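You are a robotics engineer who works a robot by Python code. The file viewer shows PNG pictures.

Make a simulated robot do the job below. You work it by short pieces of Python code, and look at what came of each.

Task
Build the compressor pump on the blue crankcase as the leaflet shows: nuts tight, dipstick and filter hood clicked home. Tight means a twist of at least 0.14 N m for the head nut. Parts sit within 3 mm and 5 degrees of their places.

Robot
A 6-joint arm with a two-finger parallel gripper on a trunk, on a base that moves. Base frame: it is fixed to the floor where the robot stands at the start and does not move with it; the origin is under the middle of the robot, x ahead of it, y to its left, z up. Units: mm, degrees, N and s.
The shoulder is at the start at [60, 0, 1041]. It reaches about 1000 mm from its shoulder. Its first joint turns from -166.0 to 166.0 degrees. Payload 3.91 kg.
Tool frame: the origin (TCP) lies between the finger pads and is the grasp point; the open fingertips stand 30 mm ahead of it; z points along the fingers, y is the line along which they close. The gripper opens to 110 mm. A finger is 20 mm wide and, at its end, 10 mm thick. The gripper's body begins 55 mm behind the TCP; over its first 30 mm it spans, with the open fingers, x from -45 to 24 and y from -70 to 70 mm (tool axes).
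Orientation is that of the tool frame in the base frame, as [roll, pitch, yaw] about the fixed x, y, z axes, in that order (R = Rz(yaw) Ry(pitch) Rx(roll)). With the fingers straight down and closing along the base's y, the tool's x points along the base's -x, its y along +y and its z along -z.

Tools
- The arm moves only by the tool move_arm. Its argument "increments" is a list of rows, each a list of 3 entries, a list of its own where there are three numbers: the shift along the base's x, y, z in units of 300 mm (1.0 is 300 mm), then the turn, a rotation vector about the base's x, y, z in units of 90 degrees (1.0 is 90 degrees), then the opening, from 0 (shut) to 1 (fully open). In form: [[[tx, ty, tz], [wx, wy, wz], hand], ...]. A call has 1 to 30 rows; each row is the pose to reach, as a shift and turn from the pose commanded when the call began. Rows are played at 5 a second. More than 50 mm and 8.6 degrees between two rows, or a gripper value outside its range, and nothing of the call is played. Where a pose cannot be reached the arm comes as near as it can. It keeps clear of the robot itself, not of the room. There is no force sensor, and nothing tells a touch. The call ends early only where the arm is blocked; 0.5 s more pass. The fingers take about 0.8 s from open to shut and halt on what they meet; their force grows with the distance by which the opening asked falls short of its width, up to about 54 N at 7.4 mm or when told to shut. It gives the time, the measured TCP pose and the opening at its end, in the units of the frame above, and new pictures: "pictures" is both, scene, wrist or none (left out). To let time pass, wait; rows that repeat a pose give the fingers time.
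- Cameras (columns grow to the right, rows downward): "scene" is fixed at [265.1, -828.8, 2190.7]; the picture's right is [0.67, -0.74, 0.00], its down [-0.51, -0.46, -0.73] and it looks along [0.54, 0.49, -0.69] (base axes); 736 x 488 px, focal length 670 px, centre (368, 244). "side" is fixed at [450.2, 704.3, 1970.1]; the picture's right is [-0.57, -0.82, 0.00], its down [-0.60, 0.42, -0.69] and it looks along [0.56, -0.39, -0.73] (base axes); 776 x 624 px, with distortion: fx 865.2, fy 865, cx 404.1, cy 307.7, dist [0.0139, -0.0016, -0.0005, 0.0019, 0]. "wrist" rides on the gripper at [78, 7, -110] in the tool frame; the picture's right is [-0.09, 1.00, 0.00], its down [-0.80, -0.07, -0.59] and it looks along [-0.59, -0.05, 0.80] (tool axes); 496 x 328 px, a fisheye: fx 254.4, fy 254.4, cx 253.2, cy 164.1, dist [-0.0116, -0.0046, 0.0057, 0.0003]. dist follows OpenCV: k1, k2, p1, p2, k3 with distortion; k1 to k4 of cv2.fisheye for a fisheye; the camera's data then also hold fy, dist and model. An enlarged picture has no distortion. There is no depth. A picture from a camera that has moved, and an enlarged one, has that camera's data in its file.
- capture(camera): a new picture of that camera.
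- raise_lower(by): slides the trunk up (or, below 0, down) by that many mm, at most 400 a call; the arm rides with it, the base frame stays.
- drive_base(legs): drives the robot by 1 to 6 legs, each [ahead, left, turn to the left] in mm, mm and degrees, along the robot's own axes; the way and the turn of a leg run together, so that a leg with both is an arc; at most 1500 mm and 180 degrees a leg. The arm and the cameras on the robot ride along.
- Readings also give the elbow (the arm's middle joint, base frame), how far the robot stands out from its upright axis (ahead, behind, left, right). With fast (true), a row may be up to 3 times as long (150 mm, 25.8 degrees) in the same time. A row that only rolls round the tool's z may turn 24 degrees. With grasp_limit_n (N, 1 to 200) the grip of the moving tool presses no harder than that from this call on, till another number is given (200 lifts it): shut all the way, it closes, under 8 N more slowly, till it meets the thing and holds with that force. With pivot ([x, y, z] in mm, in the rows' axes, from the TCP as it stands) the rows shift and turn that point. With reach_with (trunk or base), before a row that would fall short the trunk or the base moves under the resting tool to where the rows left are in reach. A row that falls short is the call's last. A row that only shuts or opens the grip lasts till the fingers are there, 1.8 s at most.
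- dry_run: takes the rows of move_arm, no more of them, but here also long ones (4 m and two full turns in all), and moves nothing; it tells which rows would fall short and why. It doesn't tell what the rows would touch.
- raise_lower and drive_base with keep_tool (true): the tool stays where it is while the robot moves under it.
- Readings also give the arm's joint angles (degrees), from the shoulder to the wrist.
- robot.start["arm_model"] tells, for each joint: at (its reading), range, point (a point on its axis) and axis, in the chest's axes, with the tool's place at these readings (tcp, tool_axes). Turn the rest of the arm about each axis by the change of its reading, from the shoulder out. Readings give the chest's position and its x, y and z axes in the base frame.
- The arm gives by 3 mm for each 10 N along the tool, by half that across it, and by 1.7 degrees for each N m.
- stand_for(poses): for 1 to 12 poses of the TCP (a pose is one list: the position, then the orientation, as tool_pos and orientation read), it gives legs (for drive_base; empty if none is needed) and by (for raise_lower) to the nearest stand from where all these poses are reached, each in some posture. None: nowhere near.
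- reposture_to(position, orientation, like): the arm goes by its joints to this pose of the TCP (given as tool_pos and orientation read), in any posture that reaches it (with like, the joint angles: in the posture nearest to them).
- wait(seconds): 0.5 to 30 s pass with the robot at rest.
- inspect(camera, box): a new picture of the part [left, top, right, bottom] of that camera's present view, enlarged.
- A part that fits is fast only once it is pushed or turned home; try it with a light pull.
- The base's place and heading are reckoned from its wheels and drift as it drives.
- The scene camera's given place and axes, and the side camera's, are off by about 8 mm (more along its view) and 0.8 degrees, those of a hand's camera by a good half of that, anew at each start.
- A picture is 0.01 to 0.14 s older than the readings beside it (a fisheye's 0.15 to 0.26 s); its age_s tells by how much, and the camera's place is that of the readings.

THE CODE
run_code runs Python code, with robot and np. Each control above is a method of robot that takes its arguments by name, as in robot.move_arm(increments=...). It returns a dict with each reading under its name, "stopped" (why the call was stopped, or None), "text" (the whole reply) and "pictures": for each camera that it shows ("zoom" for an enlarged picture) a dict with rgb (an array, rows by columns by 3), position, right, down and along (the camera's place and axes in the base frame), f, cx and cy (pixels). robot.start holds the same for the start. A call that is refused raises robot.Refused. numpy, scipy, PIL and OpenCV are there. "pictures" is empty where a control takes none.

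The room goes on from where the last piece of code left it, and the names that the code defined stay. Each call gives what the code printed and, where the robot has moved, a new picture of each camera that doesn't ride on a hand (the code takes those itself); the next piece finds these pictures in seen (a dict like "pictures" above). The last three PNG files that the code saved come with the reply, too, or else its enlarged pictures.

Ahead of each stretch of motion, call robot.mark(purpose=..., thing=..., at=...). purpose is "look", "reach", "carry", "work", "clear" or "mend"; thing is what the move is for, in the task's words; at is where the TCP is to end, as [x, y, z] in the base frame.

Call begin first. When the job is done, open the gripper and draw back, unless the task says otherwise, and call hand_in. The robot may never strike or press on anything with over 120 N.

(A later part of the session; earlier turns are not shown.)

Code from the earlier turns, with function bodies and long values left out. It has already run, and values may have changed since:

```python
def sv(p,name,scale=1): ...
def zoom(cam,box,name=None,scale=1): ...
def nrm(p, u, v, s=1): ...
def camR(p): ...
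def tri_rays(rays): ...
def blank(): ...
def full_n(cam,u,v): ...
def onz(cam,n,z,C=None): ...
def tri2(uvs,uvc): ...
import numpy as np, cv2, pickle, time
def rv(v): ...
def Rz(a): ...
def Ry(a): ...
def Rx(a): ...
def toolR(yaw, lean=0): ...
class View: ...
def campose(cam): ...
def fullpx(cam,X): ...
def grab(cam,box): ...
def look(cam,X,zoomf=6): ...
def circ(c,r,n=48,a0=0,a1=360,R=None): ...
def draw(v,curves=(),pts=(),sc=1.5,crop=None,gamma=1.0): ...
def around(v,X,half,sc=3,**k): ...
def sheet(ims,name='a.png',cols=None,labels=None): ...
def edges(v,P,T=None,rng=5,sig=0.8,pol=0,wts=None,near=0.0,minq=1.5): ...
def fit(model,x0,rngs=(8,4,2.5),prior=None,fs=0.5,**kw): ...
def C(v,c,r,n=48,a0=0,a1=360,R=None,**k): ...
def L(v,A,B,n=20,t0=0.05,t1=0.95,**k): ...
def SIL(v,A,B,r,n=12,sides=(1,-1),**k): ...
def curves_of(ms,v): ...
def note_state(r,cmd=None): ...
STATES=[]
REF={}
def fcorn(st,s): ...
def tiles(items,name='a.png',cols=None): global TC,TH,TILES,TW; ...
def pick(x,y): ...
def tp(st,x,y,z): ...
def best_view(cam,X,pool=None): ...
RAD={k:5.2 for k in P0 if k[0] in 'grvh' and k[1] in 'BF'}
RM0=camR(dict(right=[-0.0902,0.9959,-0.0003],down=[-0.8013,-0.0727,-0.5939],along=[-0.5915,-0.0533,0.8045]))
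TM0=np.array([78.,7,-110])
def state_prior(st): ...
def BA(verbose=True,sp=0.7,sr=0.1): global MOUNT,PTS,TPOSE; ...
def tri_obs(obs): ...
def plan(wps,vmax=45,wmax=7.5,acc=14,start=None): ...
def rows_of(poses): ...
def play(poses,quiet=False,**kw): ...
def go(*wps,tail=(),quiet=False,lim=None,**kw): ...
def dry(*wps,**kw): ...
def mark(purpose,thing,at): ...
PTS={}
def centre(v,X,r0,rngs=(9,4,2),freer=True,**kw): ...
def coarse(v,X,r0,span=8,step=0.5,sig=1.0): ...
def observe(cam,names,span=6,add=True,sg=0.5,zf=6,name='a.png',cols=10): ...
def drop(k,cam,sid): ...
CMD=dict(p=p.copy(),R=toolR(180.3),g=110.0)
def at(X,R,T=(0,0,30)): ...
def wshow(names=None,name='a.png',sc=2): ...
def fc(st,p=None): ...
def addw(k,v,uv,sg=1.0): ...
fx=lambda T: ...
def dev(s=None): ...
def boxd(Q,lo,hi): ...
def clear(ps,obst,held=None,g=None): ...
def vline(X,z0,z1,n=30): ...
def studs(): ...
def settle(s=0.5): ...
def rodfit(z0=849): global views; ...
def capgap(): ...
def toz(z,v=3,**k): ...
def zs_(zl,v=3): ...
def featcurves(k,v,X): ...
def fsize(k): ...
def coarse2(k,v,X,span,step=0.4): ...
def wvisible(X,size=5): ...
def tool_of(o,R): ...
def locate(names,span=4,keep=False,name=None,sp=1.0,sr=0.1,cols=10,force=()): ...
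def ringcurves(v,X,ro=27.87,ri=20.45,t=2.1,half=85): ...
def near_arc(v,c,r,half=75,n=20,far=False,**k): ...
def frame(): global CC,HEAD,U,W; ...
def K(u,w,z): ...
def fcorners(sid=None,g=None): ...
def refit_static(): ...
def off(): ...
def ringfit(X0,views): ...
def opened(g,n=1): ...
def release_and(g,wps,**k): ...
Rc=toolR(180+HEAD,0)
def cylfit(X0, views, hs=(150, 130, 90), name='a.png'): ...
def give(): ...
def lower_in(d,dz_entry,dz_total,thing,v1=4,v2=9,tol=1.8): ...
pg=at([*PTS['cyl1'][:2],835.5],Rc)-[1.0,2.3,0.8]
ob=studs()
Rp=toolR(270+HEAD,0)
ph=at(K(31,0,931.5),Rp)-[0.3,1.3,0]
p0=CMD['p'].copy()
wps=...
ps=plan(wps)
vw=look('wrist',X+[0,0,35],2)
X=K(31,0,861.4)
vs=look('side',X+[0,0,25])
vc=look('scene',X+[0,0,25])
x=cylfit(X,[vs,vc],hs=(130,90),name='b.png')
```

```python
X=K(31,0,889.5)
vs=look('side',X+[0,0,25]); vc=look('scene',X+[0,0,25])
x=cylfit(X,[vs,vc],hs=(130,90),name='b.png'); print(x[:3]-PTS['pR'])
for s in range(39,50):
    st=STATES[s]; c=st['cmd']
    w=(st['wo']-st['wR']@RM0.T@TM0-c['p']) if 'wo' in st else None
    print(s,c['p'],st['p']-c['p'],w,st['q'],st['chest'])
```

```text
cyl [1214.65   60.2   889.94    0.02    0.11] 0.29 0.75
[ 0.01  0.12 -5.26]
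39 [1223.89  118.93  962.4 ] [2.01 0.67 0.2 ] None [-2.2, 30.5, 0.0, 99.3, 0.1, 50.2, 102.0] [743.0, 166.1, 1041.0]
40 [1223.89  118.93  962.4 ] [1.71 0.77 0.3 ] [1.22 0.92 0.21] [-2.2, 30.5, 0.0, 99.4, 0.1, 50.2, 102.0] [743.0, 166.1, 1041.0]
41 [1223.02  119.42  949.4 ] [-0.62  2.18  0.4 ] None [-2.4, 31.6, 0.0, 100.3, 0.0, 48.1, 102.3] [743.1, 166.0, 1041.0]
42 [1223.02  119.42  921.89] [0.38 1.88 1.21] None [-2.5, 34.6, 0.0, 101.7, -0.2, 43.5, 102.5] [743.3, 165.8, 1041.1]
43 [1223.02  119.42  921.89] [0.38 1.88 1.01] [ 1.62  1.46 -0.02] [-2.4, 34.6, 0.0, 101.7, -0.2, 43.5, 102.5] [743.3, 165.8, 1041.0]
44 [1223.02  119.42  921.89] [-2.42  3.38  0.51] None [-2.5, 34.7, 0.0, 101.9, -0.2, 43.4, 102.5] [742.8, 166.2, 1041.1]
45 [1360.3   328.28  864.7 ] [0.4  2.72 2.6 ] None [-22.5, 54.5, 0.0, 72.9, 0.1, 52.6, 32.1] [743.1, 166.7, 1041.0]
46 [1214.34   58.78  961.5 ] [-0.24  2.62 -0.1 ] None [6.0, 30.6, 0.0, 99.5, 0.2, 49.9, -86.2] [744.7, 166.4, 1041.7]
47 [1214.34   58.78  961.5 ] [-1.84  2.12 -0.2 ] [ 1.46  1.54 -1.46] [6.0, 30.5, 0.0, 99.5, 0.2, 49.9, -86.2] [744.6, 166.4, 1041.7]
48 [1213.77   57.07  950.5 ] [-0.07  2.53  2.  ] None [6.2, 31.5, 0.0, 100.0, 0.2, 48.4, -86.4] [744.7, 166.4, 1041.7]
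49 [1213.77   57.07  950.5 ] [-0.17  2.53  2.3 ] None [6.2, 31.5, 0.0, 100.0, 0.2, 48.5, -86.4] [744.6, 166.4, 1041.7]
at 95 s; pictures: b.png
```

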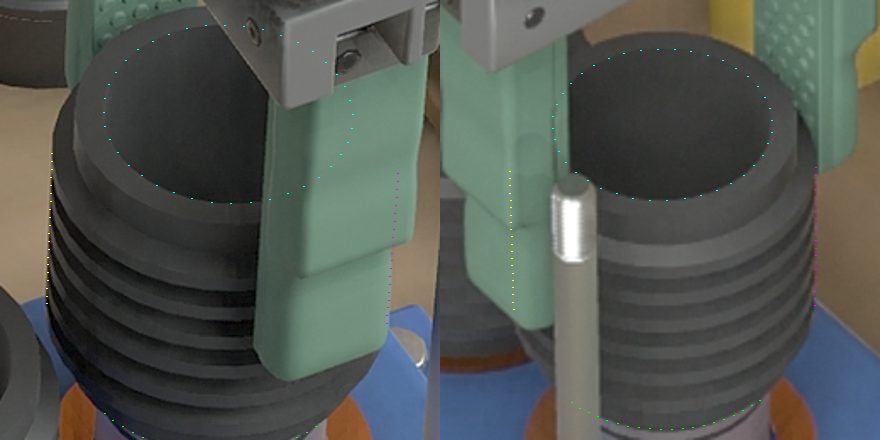

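```python
dz=x[2]-861.4+0.6; p0=CMD['p'].copy()
go(dict(p=p0+[0,0,-dz+4],v=9,r=1),dict(p=p0+[0,0,-dz],v=4)); settle()
X=K(31,0,861.4)
vs=look('side',X+[0,0,25]); vc=look('scene',X+[0,0,25])
x=cylfit(X,[vs,vc],hs=(130,90),name='b.png'); print(x[:3]-X)
lib8=r'''
HOLES=np.array([[-65,38,0],[65,38,0],[-54,-38,0],[54,-38,0.]])   # BL BR FL FR in (u,w)
def pframe(x):
    # x: cx,cy,z(top),heading of w (deg), [tilt x, tilt y]
    R=Rz(x[3]-90)
    if len(x)>4: R=rv(np.array([x[4],x[5],0])*0.017453)@R
    return np.array(x[:3],float),R
def platecurves(v,c,R,hu,hw,t,rh=4.8,holes=True,outline=True,big=None,**kw):
    o=[];n=R[:,2];cam=v.pose()[0]
    if holes:
        for h in HOLES: o.append(C(v,c+R@h,rh,24,R=R,**kw))
    if big:
        for s in (-1,1): o.append(near_arc(v,c+R@[s*big[0],0,0],big[1],80,R=R,**kw))
    if outline:
        Q=[c+R@np.array([a*hu,b*hw,0]) for a,b in ((-1,-1),(1,-1),(1,1),(-1,1))]
        for i in range(4):
            A,B=Q[i],Q[(i+1)%4]; out=np.cross(B-A,n); near=(cam-A)@out>0
            dz=n*t if (near and t<3) else 0
            o.append(L(v,A-dz,B-dz,30,**kw))
    return o
'''
open('lib.py','a').write(lib8); exec(lib8)
PL={};items=[]
for pre,t,vs_ in (('g',1.5,[REF['s4'],REF['c4'],REF['G1','side'],REF['G2','side'],REF['G1b','scene'],REF['G2b','scene']]),('v',8,[REF['s4'],REF['c4'],REF['V1','side'],REF['V2','side'],REF['V1b','scene'],REF['V2b','scene']]),
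                  ('r',1.5,[REF['s4'],REF['c4'],REF['R1b','scene'],REF['R2b','scene']]),('h',25,[REF['s4'],REF['c4'],REF['H1b','scene'],REF['H2b','scene']])):
    Q=np.array([PTS[pre+k] for k in ('BL','BR','FL','FR')]); c=Q.mean(0); u=Q[1]-Q[0]+Q[3]-Q[2]; hd=np.degrees(np.arctan2(u[1],u[0]))+90
    def m(x):
        c,R=pframe(x[:4]); return sum([platecurves(v,c,R,x[4],x[5],t,x[6]) for v in vs_],[])
    x,info=fit(m,[*c,hd,74,49,4.8],rngs=(7,4,2)); PL[pre]=x; print(pre,x,round(info['med'],2),round(info['inl'],2))
    ms=m(x); items+=[(vs_[0],c,180,1.2,dict(curves=curves_of(ms,vs_[0])))]
tiles(items,'a.png',4)
```

```text
sid 50 t 96.4 rows 5 p [1214.    60.1  922.1] p-cmd [0.23 3.03 0.74] rot [ 0.1  -0.02  0.02] g 56.5 q [6.2, 34.9, 0.0, 101.0, 0.2, 44.1, -86.4] chest z 1041.7
sid 51 t 96.9 p-cmd [0.23 3.13 0.94] rot [ 0.08 -0.12  0.02] g 56.5
cyl [1215.24   59.88  861.      0.05    0.07] 0.23 0.73
[ 0.6 -0.2 -0.4]
g [1158.42 -118.02  817.26  -12.56   75.59   48.92    4.7 ] 0.27 0.95
v [1277.8  -137.51  822.93   -9.51   76.04   49.14    4.73] 0.16 1.0
r [1121.26 -283.79  817.55   -9.5    75.69   49.07    4.61] 0.2 0.98
h [1249.65 -305.35  841.11   -9.51   76.08   49.19    4.69] 0.11 0.99
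at 97 s; pictures: scene, side, b.png, a.png
```

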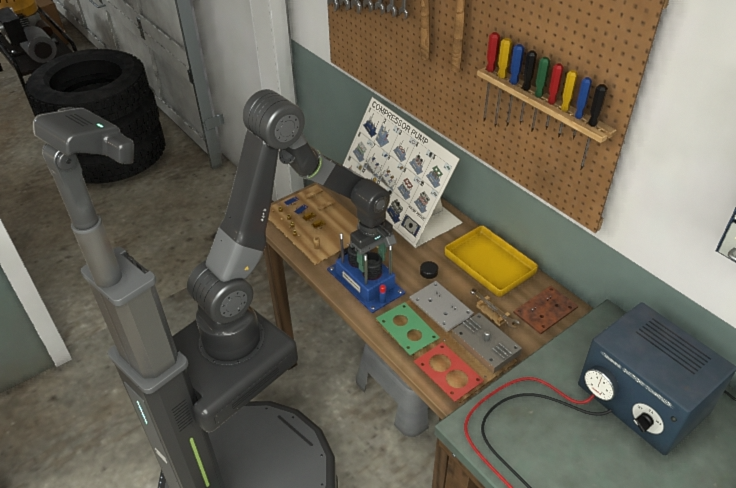

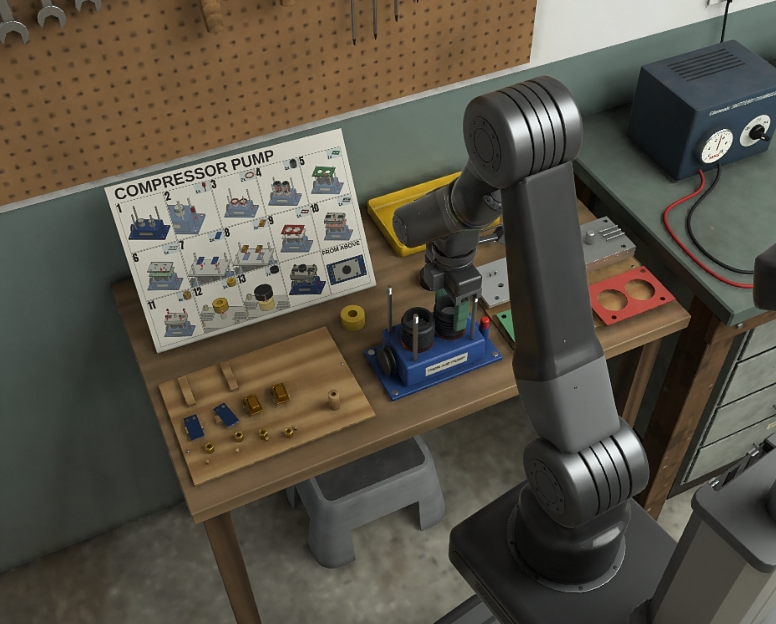

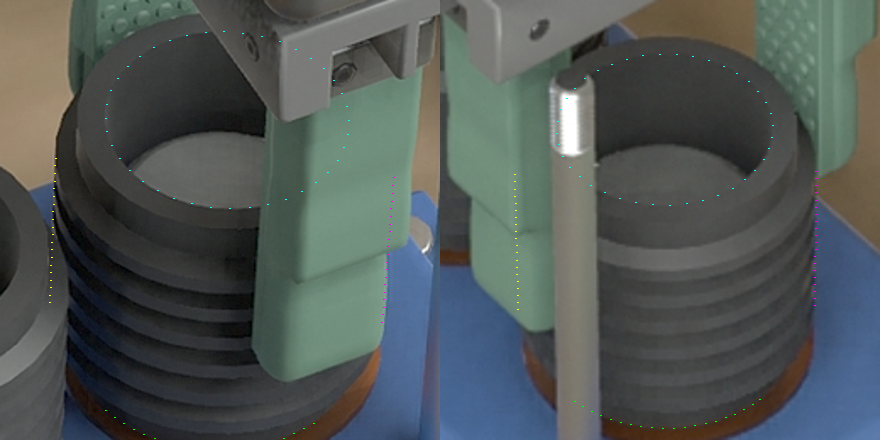

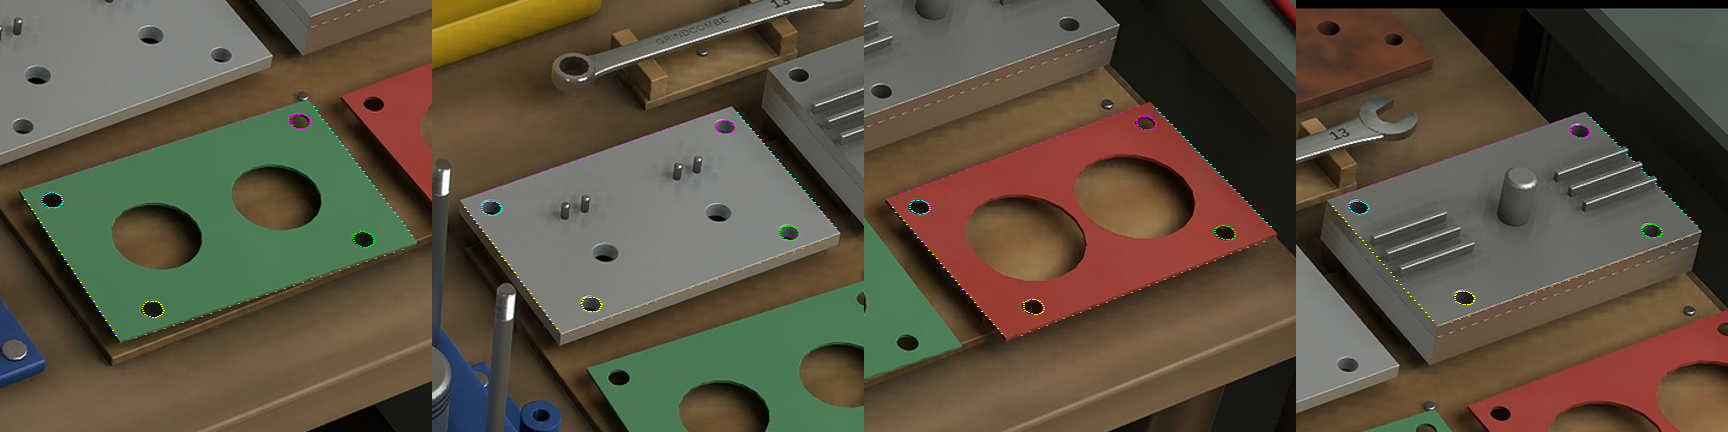

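```python
p0=CMD['p'].copy()
mark('clear','cylinder',p0+[0,0,110])
play(opened(66),quiet=True)
x=PL['g']; Rg=toolR(270+x[3],0)
pg=at([x[0],x[1],811.0],Rg)-[0.5,1.5,0.5]
wps=[dict(p=p0+[0,0,85],r=15,v=35),dict(p=p0+[-12,-45,125],g=75,r=40),dict(p=pg+[0,5,150],R=Rg,g=110,r=70),dict(p=pg+[0,0,30],r=10),dict(p=pg,v=14)]
ps=plan(wps); ob=studs(); clear(ps,ob)
mark('reach','green gasket',pg)
play(ps); settle()
for pre in PL:
    c,R=pframe(PL[pre][:4])
    for k,h in zip(('BL','BR','FL','FR'),HOLES): PTS[pre+k]=c+R@h; RAD[pre+k]=4.7
locate(['gBR','gFR','vFR','rBL','rFL','vFL','vBR'])
print('tips',fcorners().mean(0),PL['g']); wshow([])
```

```text
clearance [(('sFR', 'finger'), 5.9), (('sFR', 'body'), 15.9), (('sBR', 'finger'), 17.0), (('sBR', 'body'), 17.1), (('sFL', 'body'), 43.6)]
sid 53 t 101.2 rows 15 p [1156.9 -118.7  841.2] p-cmd [-1.02  0.82  0.7 ] rot [0.06 0.29 0.26] g 110.1 q [30.9, 47.5, 0.0, 97.2, -0.1, 35.5, -108.1] chest z 1041.4
sid 54 t 101.7 p-cmd [-1.22  0.72  0.6 ] rot [0.06 0.29 0.26] g 110.1
locate {'gBR': 1.4, 'gFR': 0.6, 'vFR': 2.0, 'vBR': 0.6} vs reading [ 0.49  0.51 -0.27  0.65  3.63  0.25] sd [0.12 0.09 0.3 ]
state 54 true-cmd [ 0.29  0.78 -0.36] rot [0.1  0.44 0.34]
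tips [1157.98 -118.69  810.14] [1158.42 -118.02  817.26  -12.56   75.59   48.92    4.7 ]
at 102 s; pictures: scene, side, a.png
```

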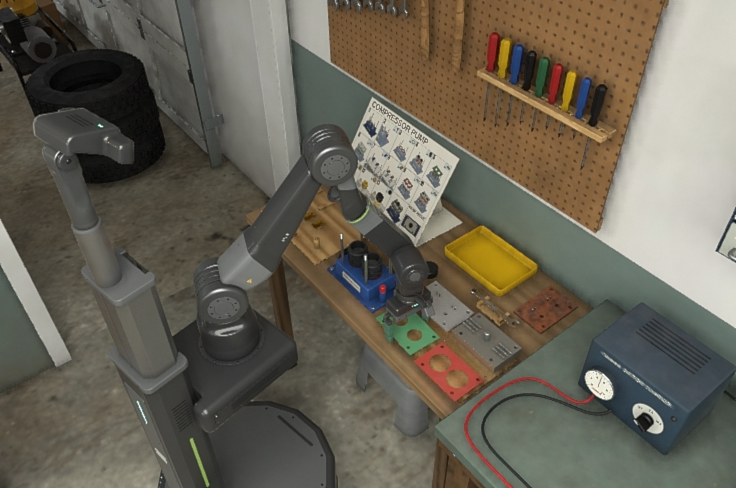

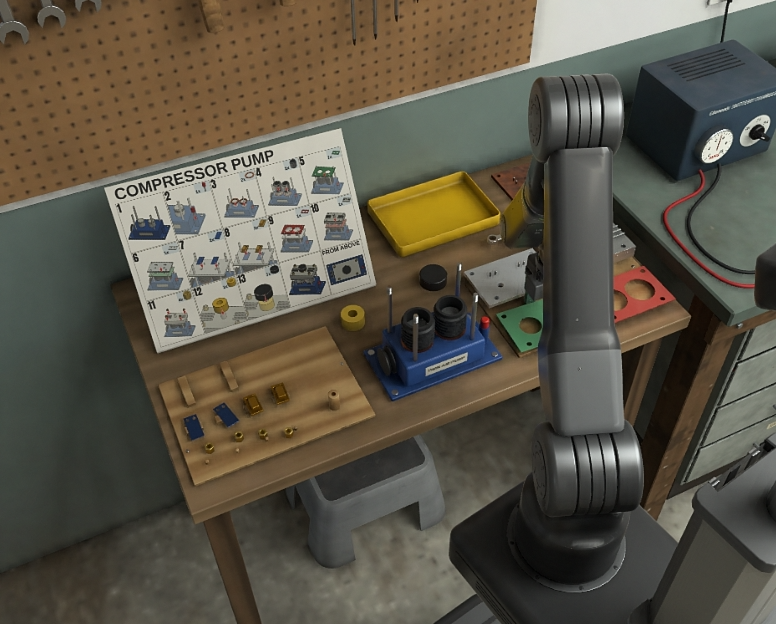

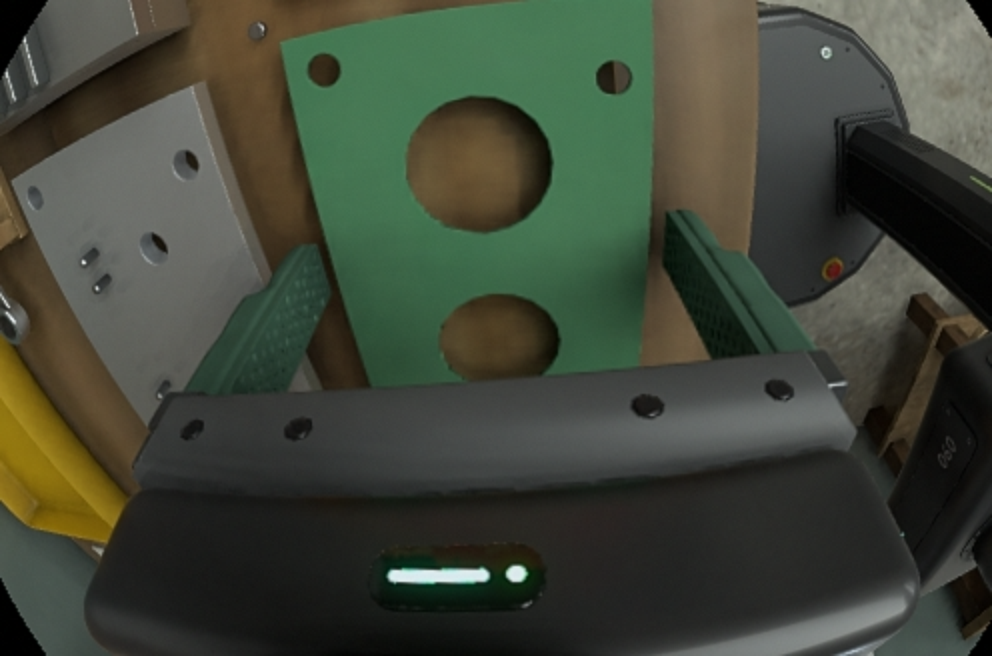

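```python
play(opened(0),grasp_limit_n=35)
assert 94<STATES[-1]['g']<99
Rk=toolR(270+HEAD,0)
ph=at(K(0,0,969.2+5-5.4),Rk)-[0.3,1.5,-0.3]
p0=CMD['p'].copy()
def carry_plate(ph,Rk,top=28):
    p0=CMD['p'].copy()
    return [dict(p=p0+[0,0,15],v=10,r=5),dict(p=[p0[0]+5,p0[1]+5,ph[2]+top+12],r=75,v=40),dict(p=ph+[0,0,top],R=Rk,r=22,v=40),dict(p=ph,v=9)]
ps=plan(carry_plate(ph,Rk)); ob=studs(); ob['dip']=(vline(PTS['dip'],800,864),9)
clear(ps,ob,held=([-76,-49,22],[76,49,25]),g=98)
mark('carry','green gasket',ph)
play(ps); settle()
wshow([])
PV=[look('wrist',K(58,38,975),5),look('wrist',K(54,-38,975),5),look('side',K(-60,0,975)),look('side',K(60,0,975)),look('scene',K(-60,0,975)),look('scene',K(60,0,975))]
tiles([(v,X,h,150/h) for v,X,h in zip([PV[0],PV[1],PV[2],PV[3],PV[4],PV[5]],[K(65,38,975),K(54,-38,975),K(-58,0,975),K(58,0,975),K(-58,0,975),K(58,0,975)],[100,100,170,170,130,130])],'b.png')
```

```text
sid 55 t 103.2 rows 1 p [1156.5 -118.3  841.2] p-cmd [-1.42  1.22  0.7 ] rot [0.04 0.2  0.26] g 96.5 q [30.8, 47.5, 0.0, 97.4, -0.2, 35.3, -108.0] chest z 1041.3
clearance [(('sBL', 'held'), 5.1), (('sBR', 'held'), 5.1), (('sFL', 'held'), 5.1), (('sFR', 'held'), 5.1), (('sBR', 'finger'), 31.6)]
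sid 56 t 106.7 rows 16 p [1219.1   92.1 1000.5] p-cmd [-0.37  2.95  1.4 ] rot [-0.16  0.23  0.02] g 96.5 q [1.6, 26.6, 0.0, 97.4, 0.0, 56.2, -81.7] chest z 1041.1
sid 57 t 107.2 p-cmd [ 0.63  1.85 -0.7 ] rot [-0.07  0.21  0.02] g 96.5
at 107 s; pictures: scene, side, a.png, b.png
```

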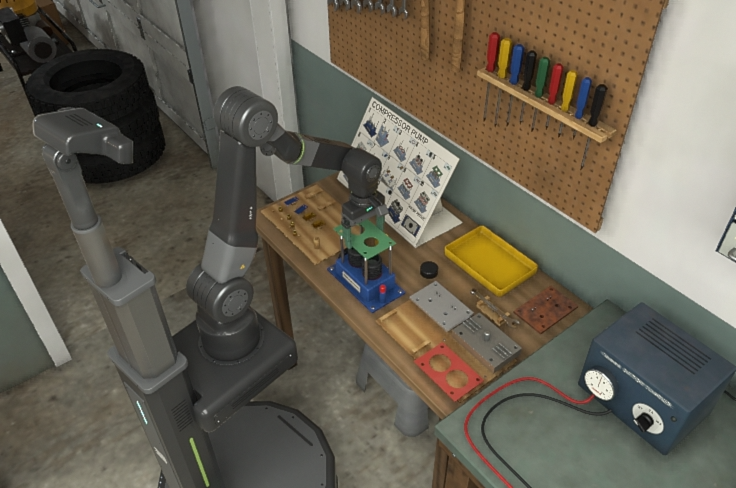

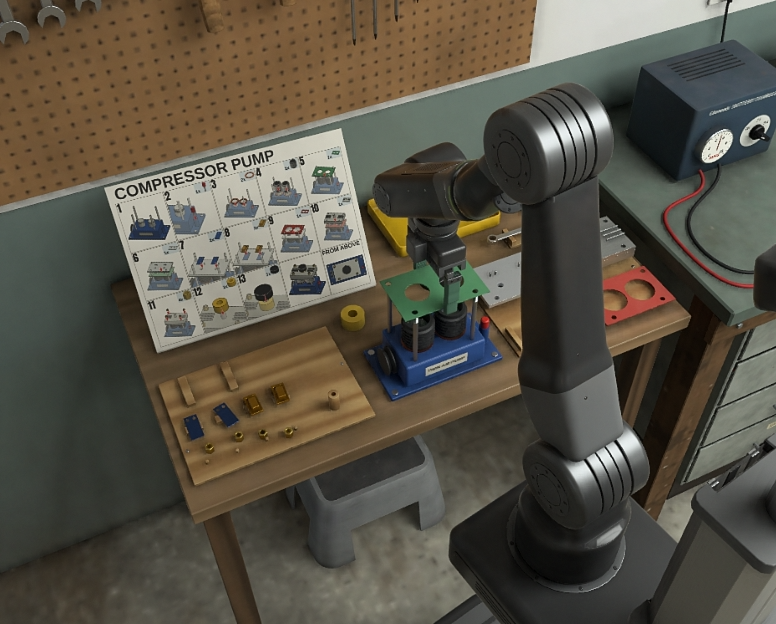

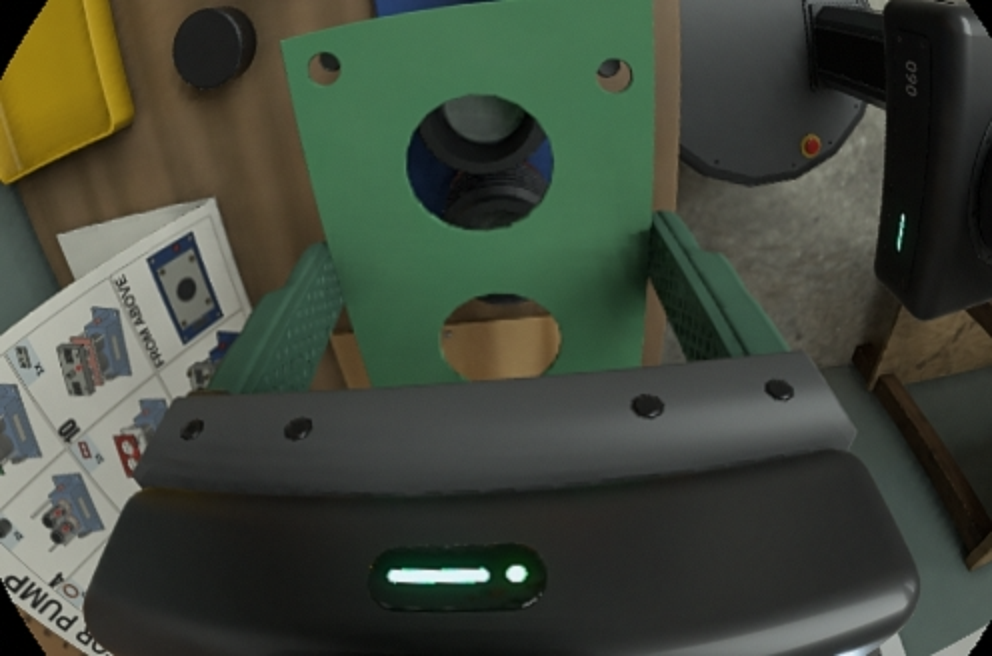

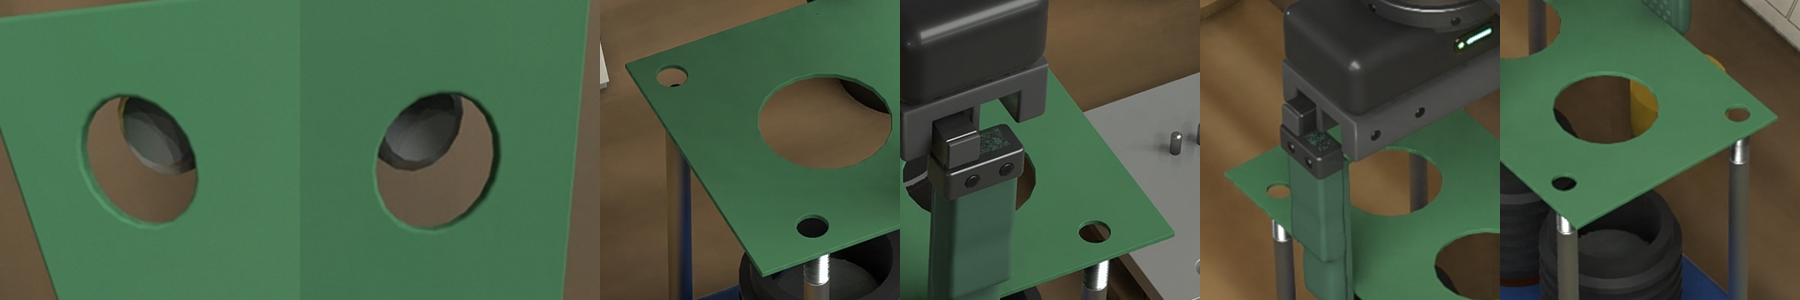

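```python
lib9=r'''
def thincurves(v,c,R,t,hu=76,hw=49,rh=4.75,big=None,wts=None):
    o=[];n=R[:,2];cam=v.pose()[0];kw=dict(wts=wts,minq=2)
    for h,r in [(h,rh) for h in HOLES]+([(np.array([s*big[0],0,0]),big[1]) for s in (-1,1)] if big else []):
        X=c+R@h; d=R.T@(cam-X); a=np.degrees(np.arctan2(d[1],d[0]))
        o+=[C(v,X,r,14,a-75,a+75,R=R,**kw),C(v,X-n*t,r,14,a+105,a+255,R=R,**kw)]
    Q=[c+R@np.array([a*hu,b*hw,0]) for a,b in ((-1,-1),(1,-1),(1,1),(-1,1))]
    for i in range(4):
        A,B=Q[i],Q[(i+1)%4]; near=(cam-A)@np.cross(B-A,n)>0; dz=n*t if near else 0
        o.append(L(v,A-dz,B-dz,30,**kw))
    return o
def thickcurves(v,c,R,t,hu=76,hw=49,rh=4.75):
    o=[C(v,c+R@h,rh,24,R=R) for h in HOLES]
    Q=[c+R@np.array([a*hu,b*hw,0]) for a,b in ((-1,-1),(1,-1),(1,1),(-1,1))]
    cam=v.pose()[0];n=R[:,2]
    for i in range(4):
        A,B=Q[i],Q[(i+1)%4]; near=(cam-A)@np.cross(B-A,n)>0
        o.append(L(v,A-n*t,B-n*t,30) if near else L(v,A,B,30))
    return o
def pviews(z):
    return [look('side',K(-45,0,z)),look('side',K(45,0,z)),look('scene',K(-45,0,z)),look('scene',K(45,0,z))]
def platefit(z,t,views,wts=None,big=None,x0=None,name='a.png',rngs=(10,5,3,2),freet=True):
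    def m(x):
        c,R=pframe(x[:6]); o=[]
        for v in views: o+=(thincurves(v,c,R,x[6],76+x[7],49+x[7],4.75-x[7],big,wts) if t<3 else thickcurves(v,c,R,x[6],76+x[7],49+x[7],4.72))
        return o
    x,info=fit(m,x0 if x0 is not None else [CC[0],CC[1],z,HEAD,0,0,t,0],rngs=rngs,prior=lambda y:[(y[6]-t)*(3 if freet else 30),y[7]*3])
    c,R=pframe(x[:6]); print('plate',x,round(info['med'],2),round(info['inl'],2))
    print(' hole-stud (u,w), bottom z:',[(k,np.round([(c+R@(h-[0,0,x[6]])-PTS[k])@U,(c+R@(h-[0,0,x[6]])-PTS[k])@W,(c+R@(h-[0,0,x[6]]))[2]],2).tolist()) for k,h in zip(('sBL','sBR','sFL','sFR'),HOLES)])
    ms=m(x)
    if name: tiles([(v,K(s*40,0,x[2]),h,200/h,dict(curves=curves_of(ms,v))) for v,s,h in zip(views,(-1,1,-1,1),(210,210,150,150))],name)
    return x
def align(x,dz=0):
    """command pose that puts the held plate level over the studs"""
    c,R=pframe(x[:6]); cb=c-R[:,2]*x[6]; D=Rz(HEAD-90)@R.T
    tgt=np.array([CC[0],CC[1],cb[2]+dz])
    return tgt+D@(CMD['p']-cb),D@CMD['R']
'''
open('lib.py','a').write(lib9); exec(lib9)
PV=pviews(975)
x=platefit(976,1.5,PV,wts=[-1,1,0],big=(31,20.3))
print(align(x)[0]-CMD['p'])
```

```text
plate [1220.37   92.12  976.5    -9.57    0.11    0.2     1.5     0.01] 0.23 0.97
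 hole-stud (u,w), bottom z: [('sBL', [-1.48, 0.36, 974.94]), ('sBR', [-1.65, 0.27, 974.77]), ('sFL', [-1.45, 0.45, 975.22]), ('sFR', [-1.61, 0.32, 975.07])]
[-0.68 -1.42  0.  ]
at 107 s; pictures: a.png
```

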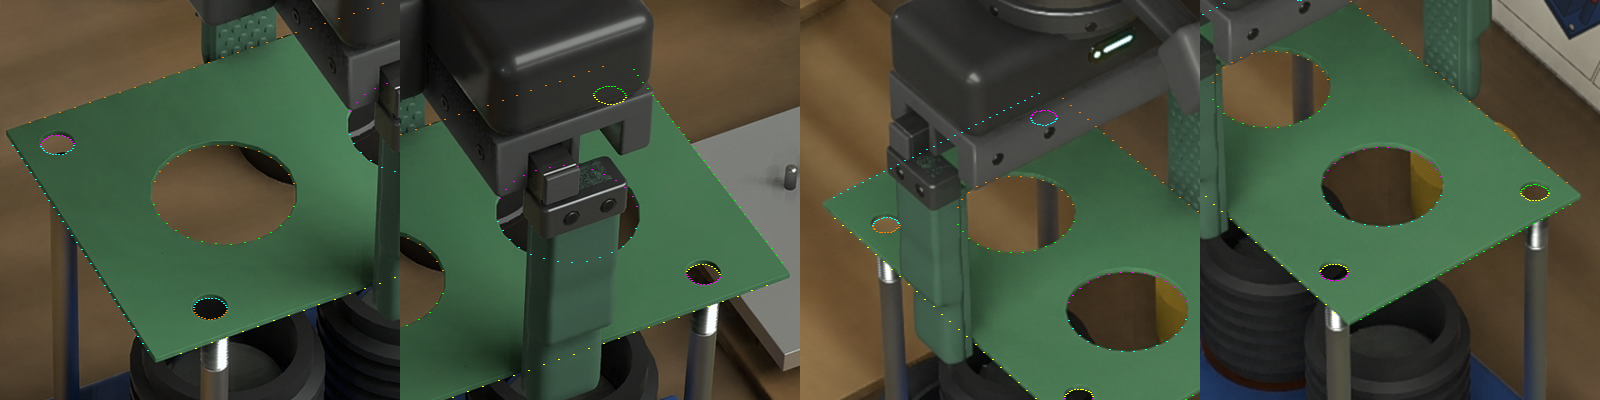

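```python
p,R=align(x,-4.2)
go(dict(p=p,R=R,v=3)); settle()
PV=pviews(972)
x=platefit(972.3,1.5,PV,wts=[-1,1,0],big=(31,20.3),name=None)
print(align(x)[0]-CMD['p'])
def holeviews(z,name='b.png'):
    vv=[look('wrist',K(65,38,z),6),look('wrist',K(54,-38,z),6)]
    tiles([(vv[0],K(65,38,z),100,1.5),(vv[1],K(54,-38,z),100,1.5),(PV[0],K(-65,38,z),40,3.75),(PV[0],K(-54,-38,z),40,3.75),(PV[3],K(54,-38,z),30,5)],name)
holeviews(972)
```

```text
sid 58 t 108.0 rows 2 p [1218.    89.5  996.1] p-cmd [-0.78  1.77  1.2 ] rot [ 0.05  0.42 -0.13] g 96.5 q [2.0, 26.9, 0.0, 97.8, 0.0, 55.4, -82.1] chest z 1041.1
sid 59 t 108.5 p-cmd [-0.88  1.87  1.4 ] rot [-0.05  0.43 -0.04] g 96.5
plate [1218.99   90.36  972.77   -9.57    0.11    0.22    1.46    0.02] 0.24 0.98
 hole-stud (u,w), bottom z: [('sBL', [0.49, -0.71, 971.23]), ('sBR', [0.32, -0.8, 971.07]), ('sFL', [0.51, -0.62, 971.53]), ('sFR', [0.36, -0.76, 971.4])]
[0.69 0.34 0.  ]
at 109 s; pictures: scene, side, b.png
```

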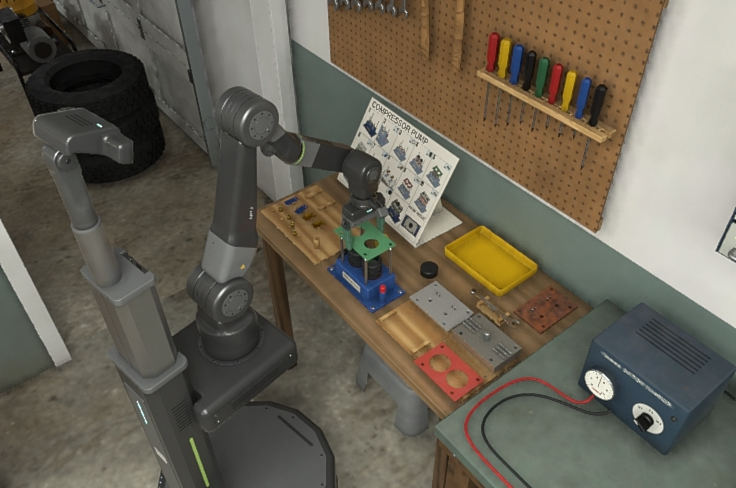

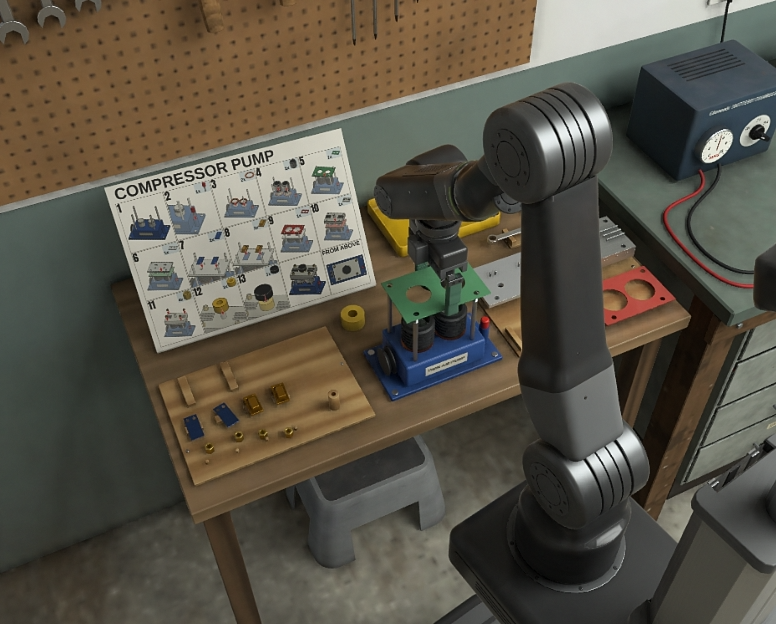

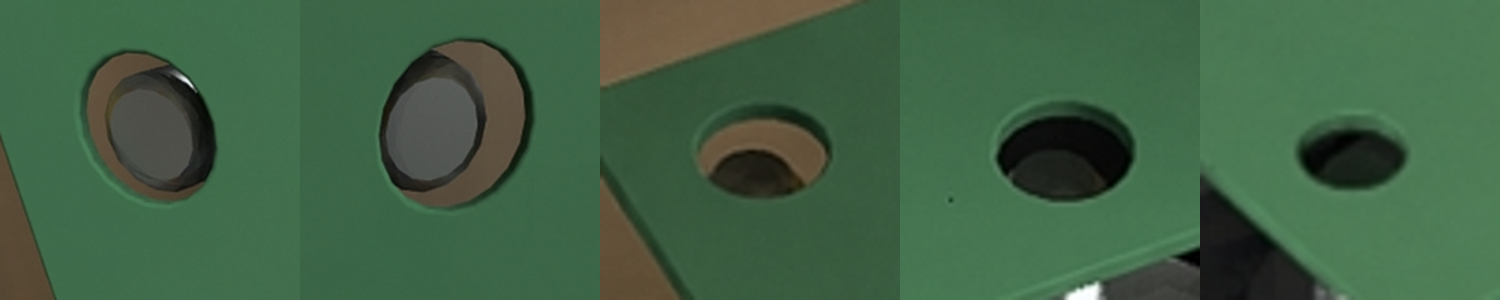

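```python
ok=lower_in([0.55,0.3],7,55.3,'green gasket',v1=3,v2=10,tol=2.5); settle()
PV=pviews(918)
x=platefit(917.9,1.5,PV,wts=[-1,1,0],big=(31,20.3))
```

```text
sid 60 t 109.3 rows 3 p [1219.3   90.4  988.8] p-cmd [-0.03  2.37  0.9 ] rot [-0.05  0.43 -0.04] g 96.5 q [1.9, 27.7, 0.0, 98.1, 0.0, 54.4, -82.0] chest z 1041.1
sid 61 t 110.9 rows 6 p [1219.    89.1  940. ] p-cmd [-0.33  1.07  0.4 ] rot [-0.07  0.34 -0.03] g 96.5 q [2.0, 32.7, 0.0, 100.7, -0.1, 46.7, -82.0] chest z 1041.2
give -1.0
sid 62 t 111.4 p-cmd [-0.43  1.07  0.4 ] rot [-0.05  0.43 -0.04] g 96.5
plate [1219.71   90.28  917.87   -9.55    0.09    0.19    1.51   -0.02] 0.25 0.94
 hole-stud (u,w), bottom z: [('sBL', [0.43, -0.02, 916.29]), ('sBR', [0.26, -0.05, 916.16]), ('sFL', [0.48, 0.08, 916.54]), ('sFR', [0.33, -0.01, 916.44])]
at 111 s; pictures: scene, side, a.png
```

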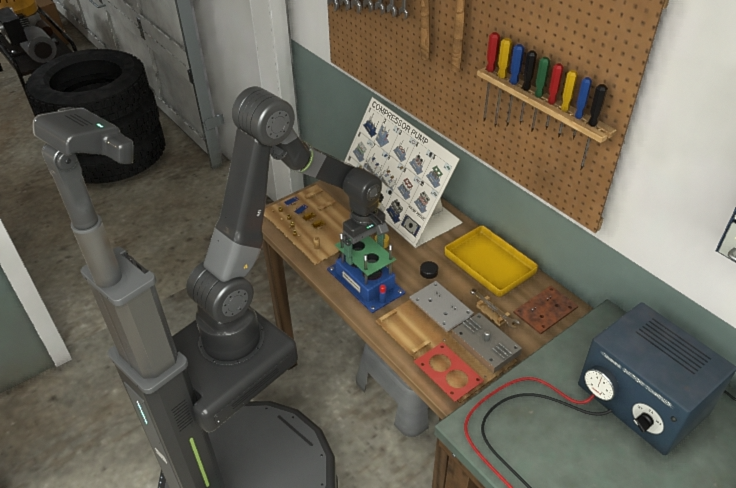

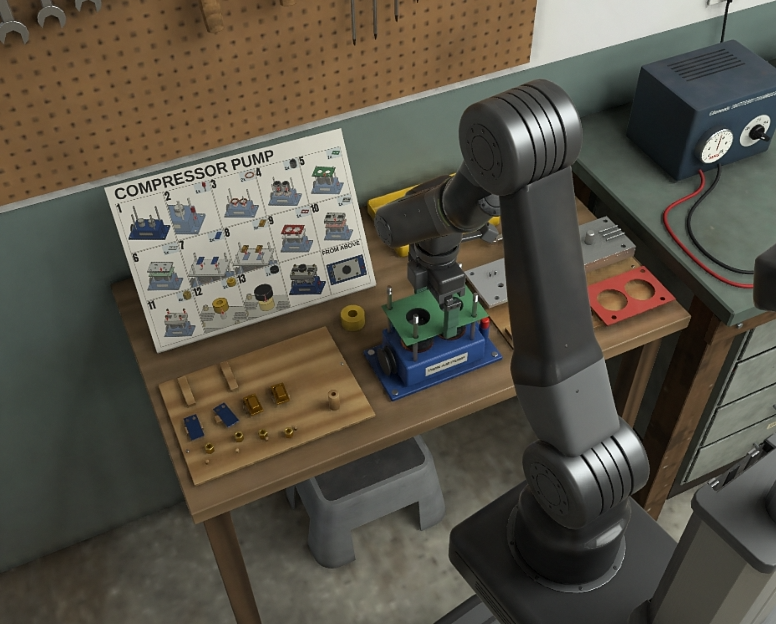

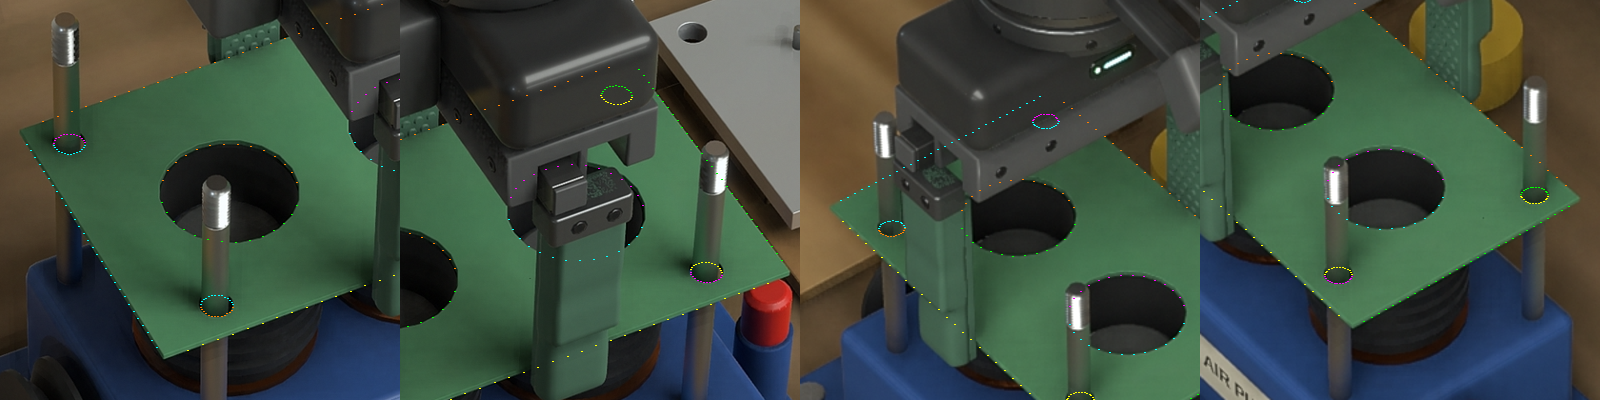

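```python
print('wrench ring',REF['s4'].onz((185,238),822,1.5),'stand',REF['s4'].onz((275,290),800,1.5),REF['s4'].onz((465,220),800,1.5),'jaw',REF['s4'].onz((535,160),822,1.5))
xv=platefit(0,8,[REF['V1','side'],REF['V2','side'],REF['V1b','scene'],REF['V2b','scene']],x0=[*PL['v'][:4],0,0,8,0],name=None,rngs=(5,3,2))
xh=platefit(0,26,[REF['s4'],REF['c4'],REF['H1b','scene'],REF['H2b','scene']],x0=[*PL['h'][:4],0,0,26,0],name=None,rngs=(5,3,2))
p0=CMD['p'].copy()
mark('clear','green gasket',p0+[0,0,80])
play(opened(110),quiet=True)
x=PL['v']; Rg=toolR(270+x[3],0)
pg=at([x[0],x[1],816.3],Rg)-[0.3,0.8,-0.2]
wps=[dict(p=p0+[0,0,95],r=35,v=35),dict(p=pg+[0,10,175],R=Rg,r=80),dict(p=pg+[0,0,25],r=10),dict(p=pg,v=12)]
ps=plan(wps); clear(ps,ob)
mark('reach','valve plate',pg)
play(ps); settle()
locate(['vBR','vFR','hBL','hFL','rBL'])
print('tips',fcorners().mean(0),PL['v']); wshow([])
```

```text
wrench ring [1381.71 -175.82  822.  ] stand [1354.8  -202.42  800.  ] [1342.27 -292.7   800.  ] jaw [1336.3 -321.6  822. ]
plate [1277.9  -137.51  822.79   -9.52   -0.03   -0.02    7.38    0.11] 0.13 0.99
 hole-stud (u,w), bottom z: [('sBL', [215.44, 95.02, 815.4]), ('sBR', [215.28, 95.05, 815.45]), ('sFL', [215.53, 95.13, 815.37]), ('sFR', [215.38, 95.08, 815.41])]
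plate [1249.76 -305.34  840.99   -9.52   -0.03   -0.02   25.4     0.15] 0.14 0.98
 hole-stud (u,w), bottom z: [('sBL', [385.62, 95.03, 815.58]), ('sBR', [385.46, 95.07, 815.64]), ('sFL', [385.72, 95.13, 815.55]), ('sFR', [385.57, 95.1, 815.6])]
clearance [(('sFR', 'finger'), 31.5), (('sFL', 'body'), 35.7), (('sBL', 'body'), 40.4), (('sFR', 'body'), 42.9), (('sFL', 'finger'), 45.8)]
sid 64 t 115.9 rows 16 p [1277.3 -136.3  845.1] p-cmd [-0.2   2.01 -1.4 ] rot [ 0.1  -0.02  0.01] g 110.0 q [26.2, 55.0, 0.0, 76.9, -0.1, 48.0, -106.4] chest z 1040.4
sid 65 t 116.4 p-cmd [-0.3   1.81 -1.2 ] rot [-0.   -0.    0.01] g 110.0
locate {'vBR': 0.8, 'vFR': 0.8} vs reading [ 0.54 -0.27 -0.41  0.1   0.1  -1.78] sd [0.14 0.1  0.32]
state 65 true-cmd [ 1.32  1.6  -1.85] rot [-0.02  0.02 -0.02]
tips [1278.81 -136.73  814.65] [1277.8  -137.51  822.93   -9.51   76.04   49.14    4.73]
at 116 s; pictures: scene, side, a.png
```

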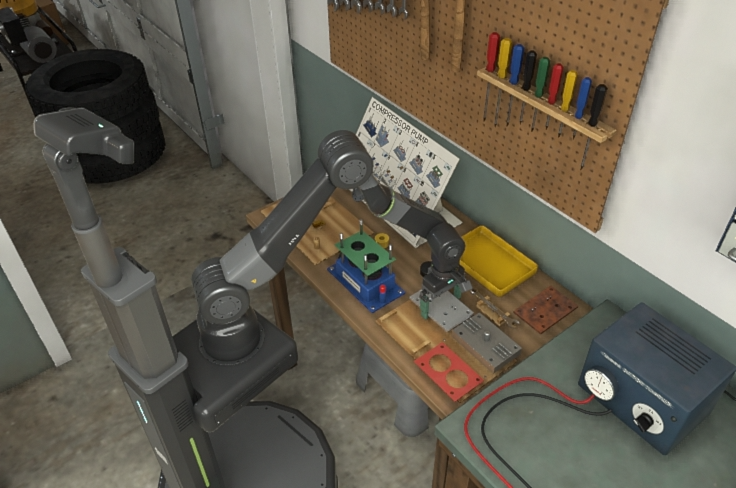

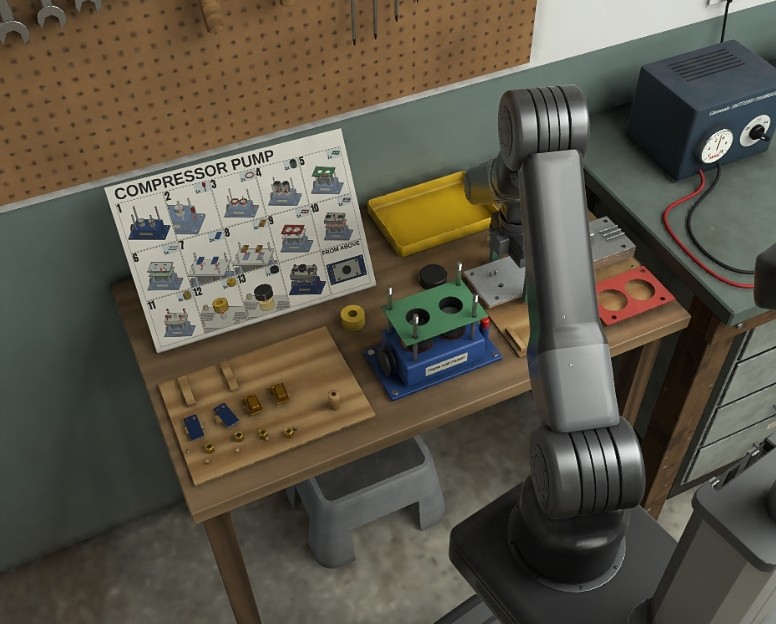

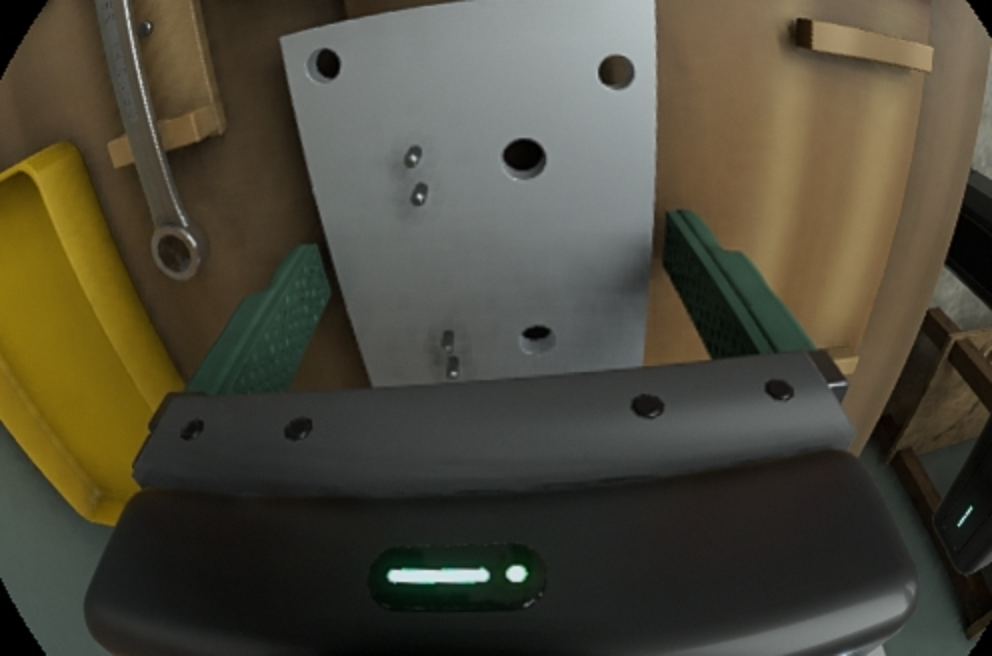

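```python
c,R=pframe(xv[:4]); PINW=[look('wrist',c+R@[31,18,3],6),look('wrist',c+R@[-31,18,3],6)]
pn=CMD['p']+[-0.9,-0.7,1.5]
play([(pn,CMD['R'],106.),(pn,CMD['R'],0.)],grasp_limit_n=200)
assert 94<STATES[-1]['g']<99
ph=at(K(0,0,969.2+5.5+0.8),Rk)-[0.5,2.0,0]
ps=plan(carry_plate(ph,Rk),acc=10)
clear(ps,ob,held=([-76,-49,22],[76,49,31]),g=98)
mark('carry','valve plate',ph)
play(ps); settle()
PV=pviews(980)
x=platefit(981.5,7.4,PV,freet=False)
print(align(x)[0]-CMD['p'])
```

```text
sid 66 t 117.7 rows 2 p [1276.5 -137.2  847.6] p-cmd [-0.1   1.81 -0.4 ] rot [0.12 0.08 0.01] g 97.3 q [26.3, 54.8, 0.0, 76.8, -0.1, 48.5, -106.5] chest z 1040.5
clearance [(('sBL', 'held'), 5.5), (('sBR', 'held'), 5.5), (('sFL', 'held'), 5.5), (('sFR', 'held'), 5.5), (('sFR', 'finger'), 37.3)]
sid 67 t 121.5 rows 18 p [1220.3   90.6 1007.3] p-cmd [1.03 1.95 1.8 ] rot [0.03 0.2  0.02] g 97.5 q [1.7, 25.9, 0.0, 96.9, 0.0, 57.3, -82.0] chest z 1041.7
sid 68 t 122.0 p-cmd [0.83 1.85 2.1 ] rot [0.03 0.2  0.02] g 97.5
plate [1221.09   91.92  982.22   -9.47    0.01    0.04    7.4     0.08] 0.23 0.95
 hole-stud (u,w), bottom z: [('sBL', [-1.47, 0.99, 974.79]), ('sBR', [-1.63, 1.12, 974.79]), ('sFL', [-1.31, 1.1, 974.84]), ('sFR', [-1.47, 1.15, 974.84])]
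[-1.34 -1.26 -0.  ]
at 122 s; pictures: scene, side, a.png
```

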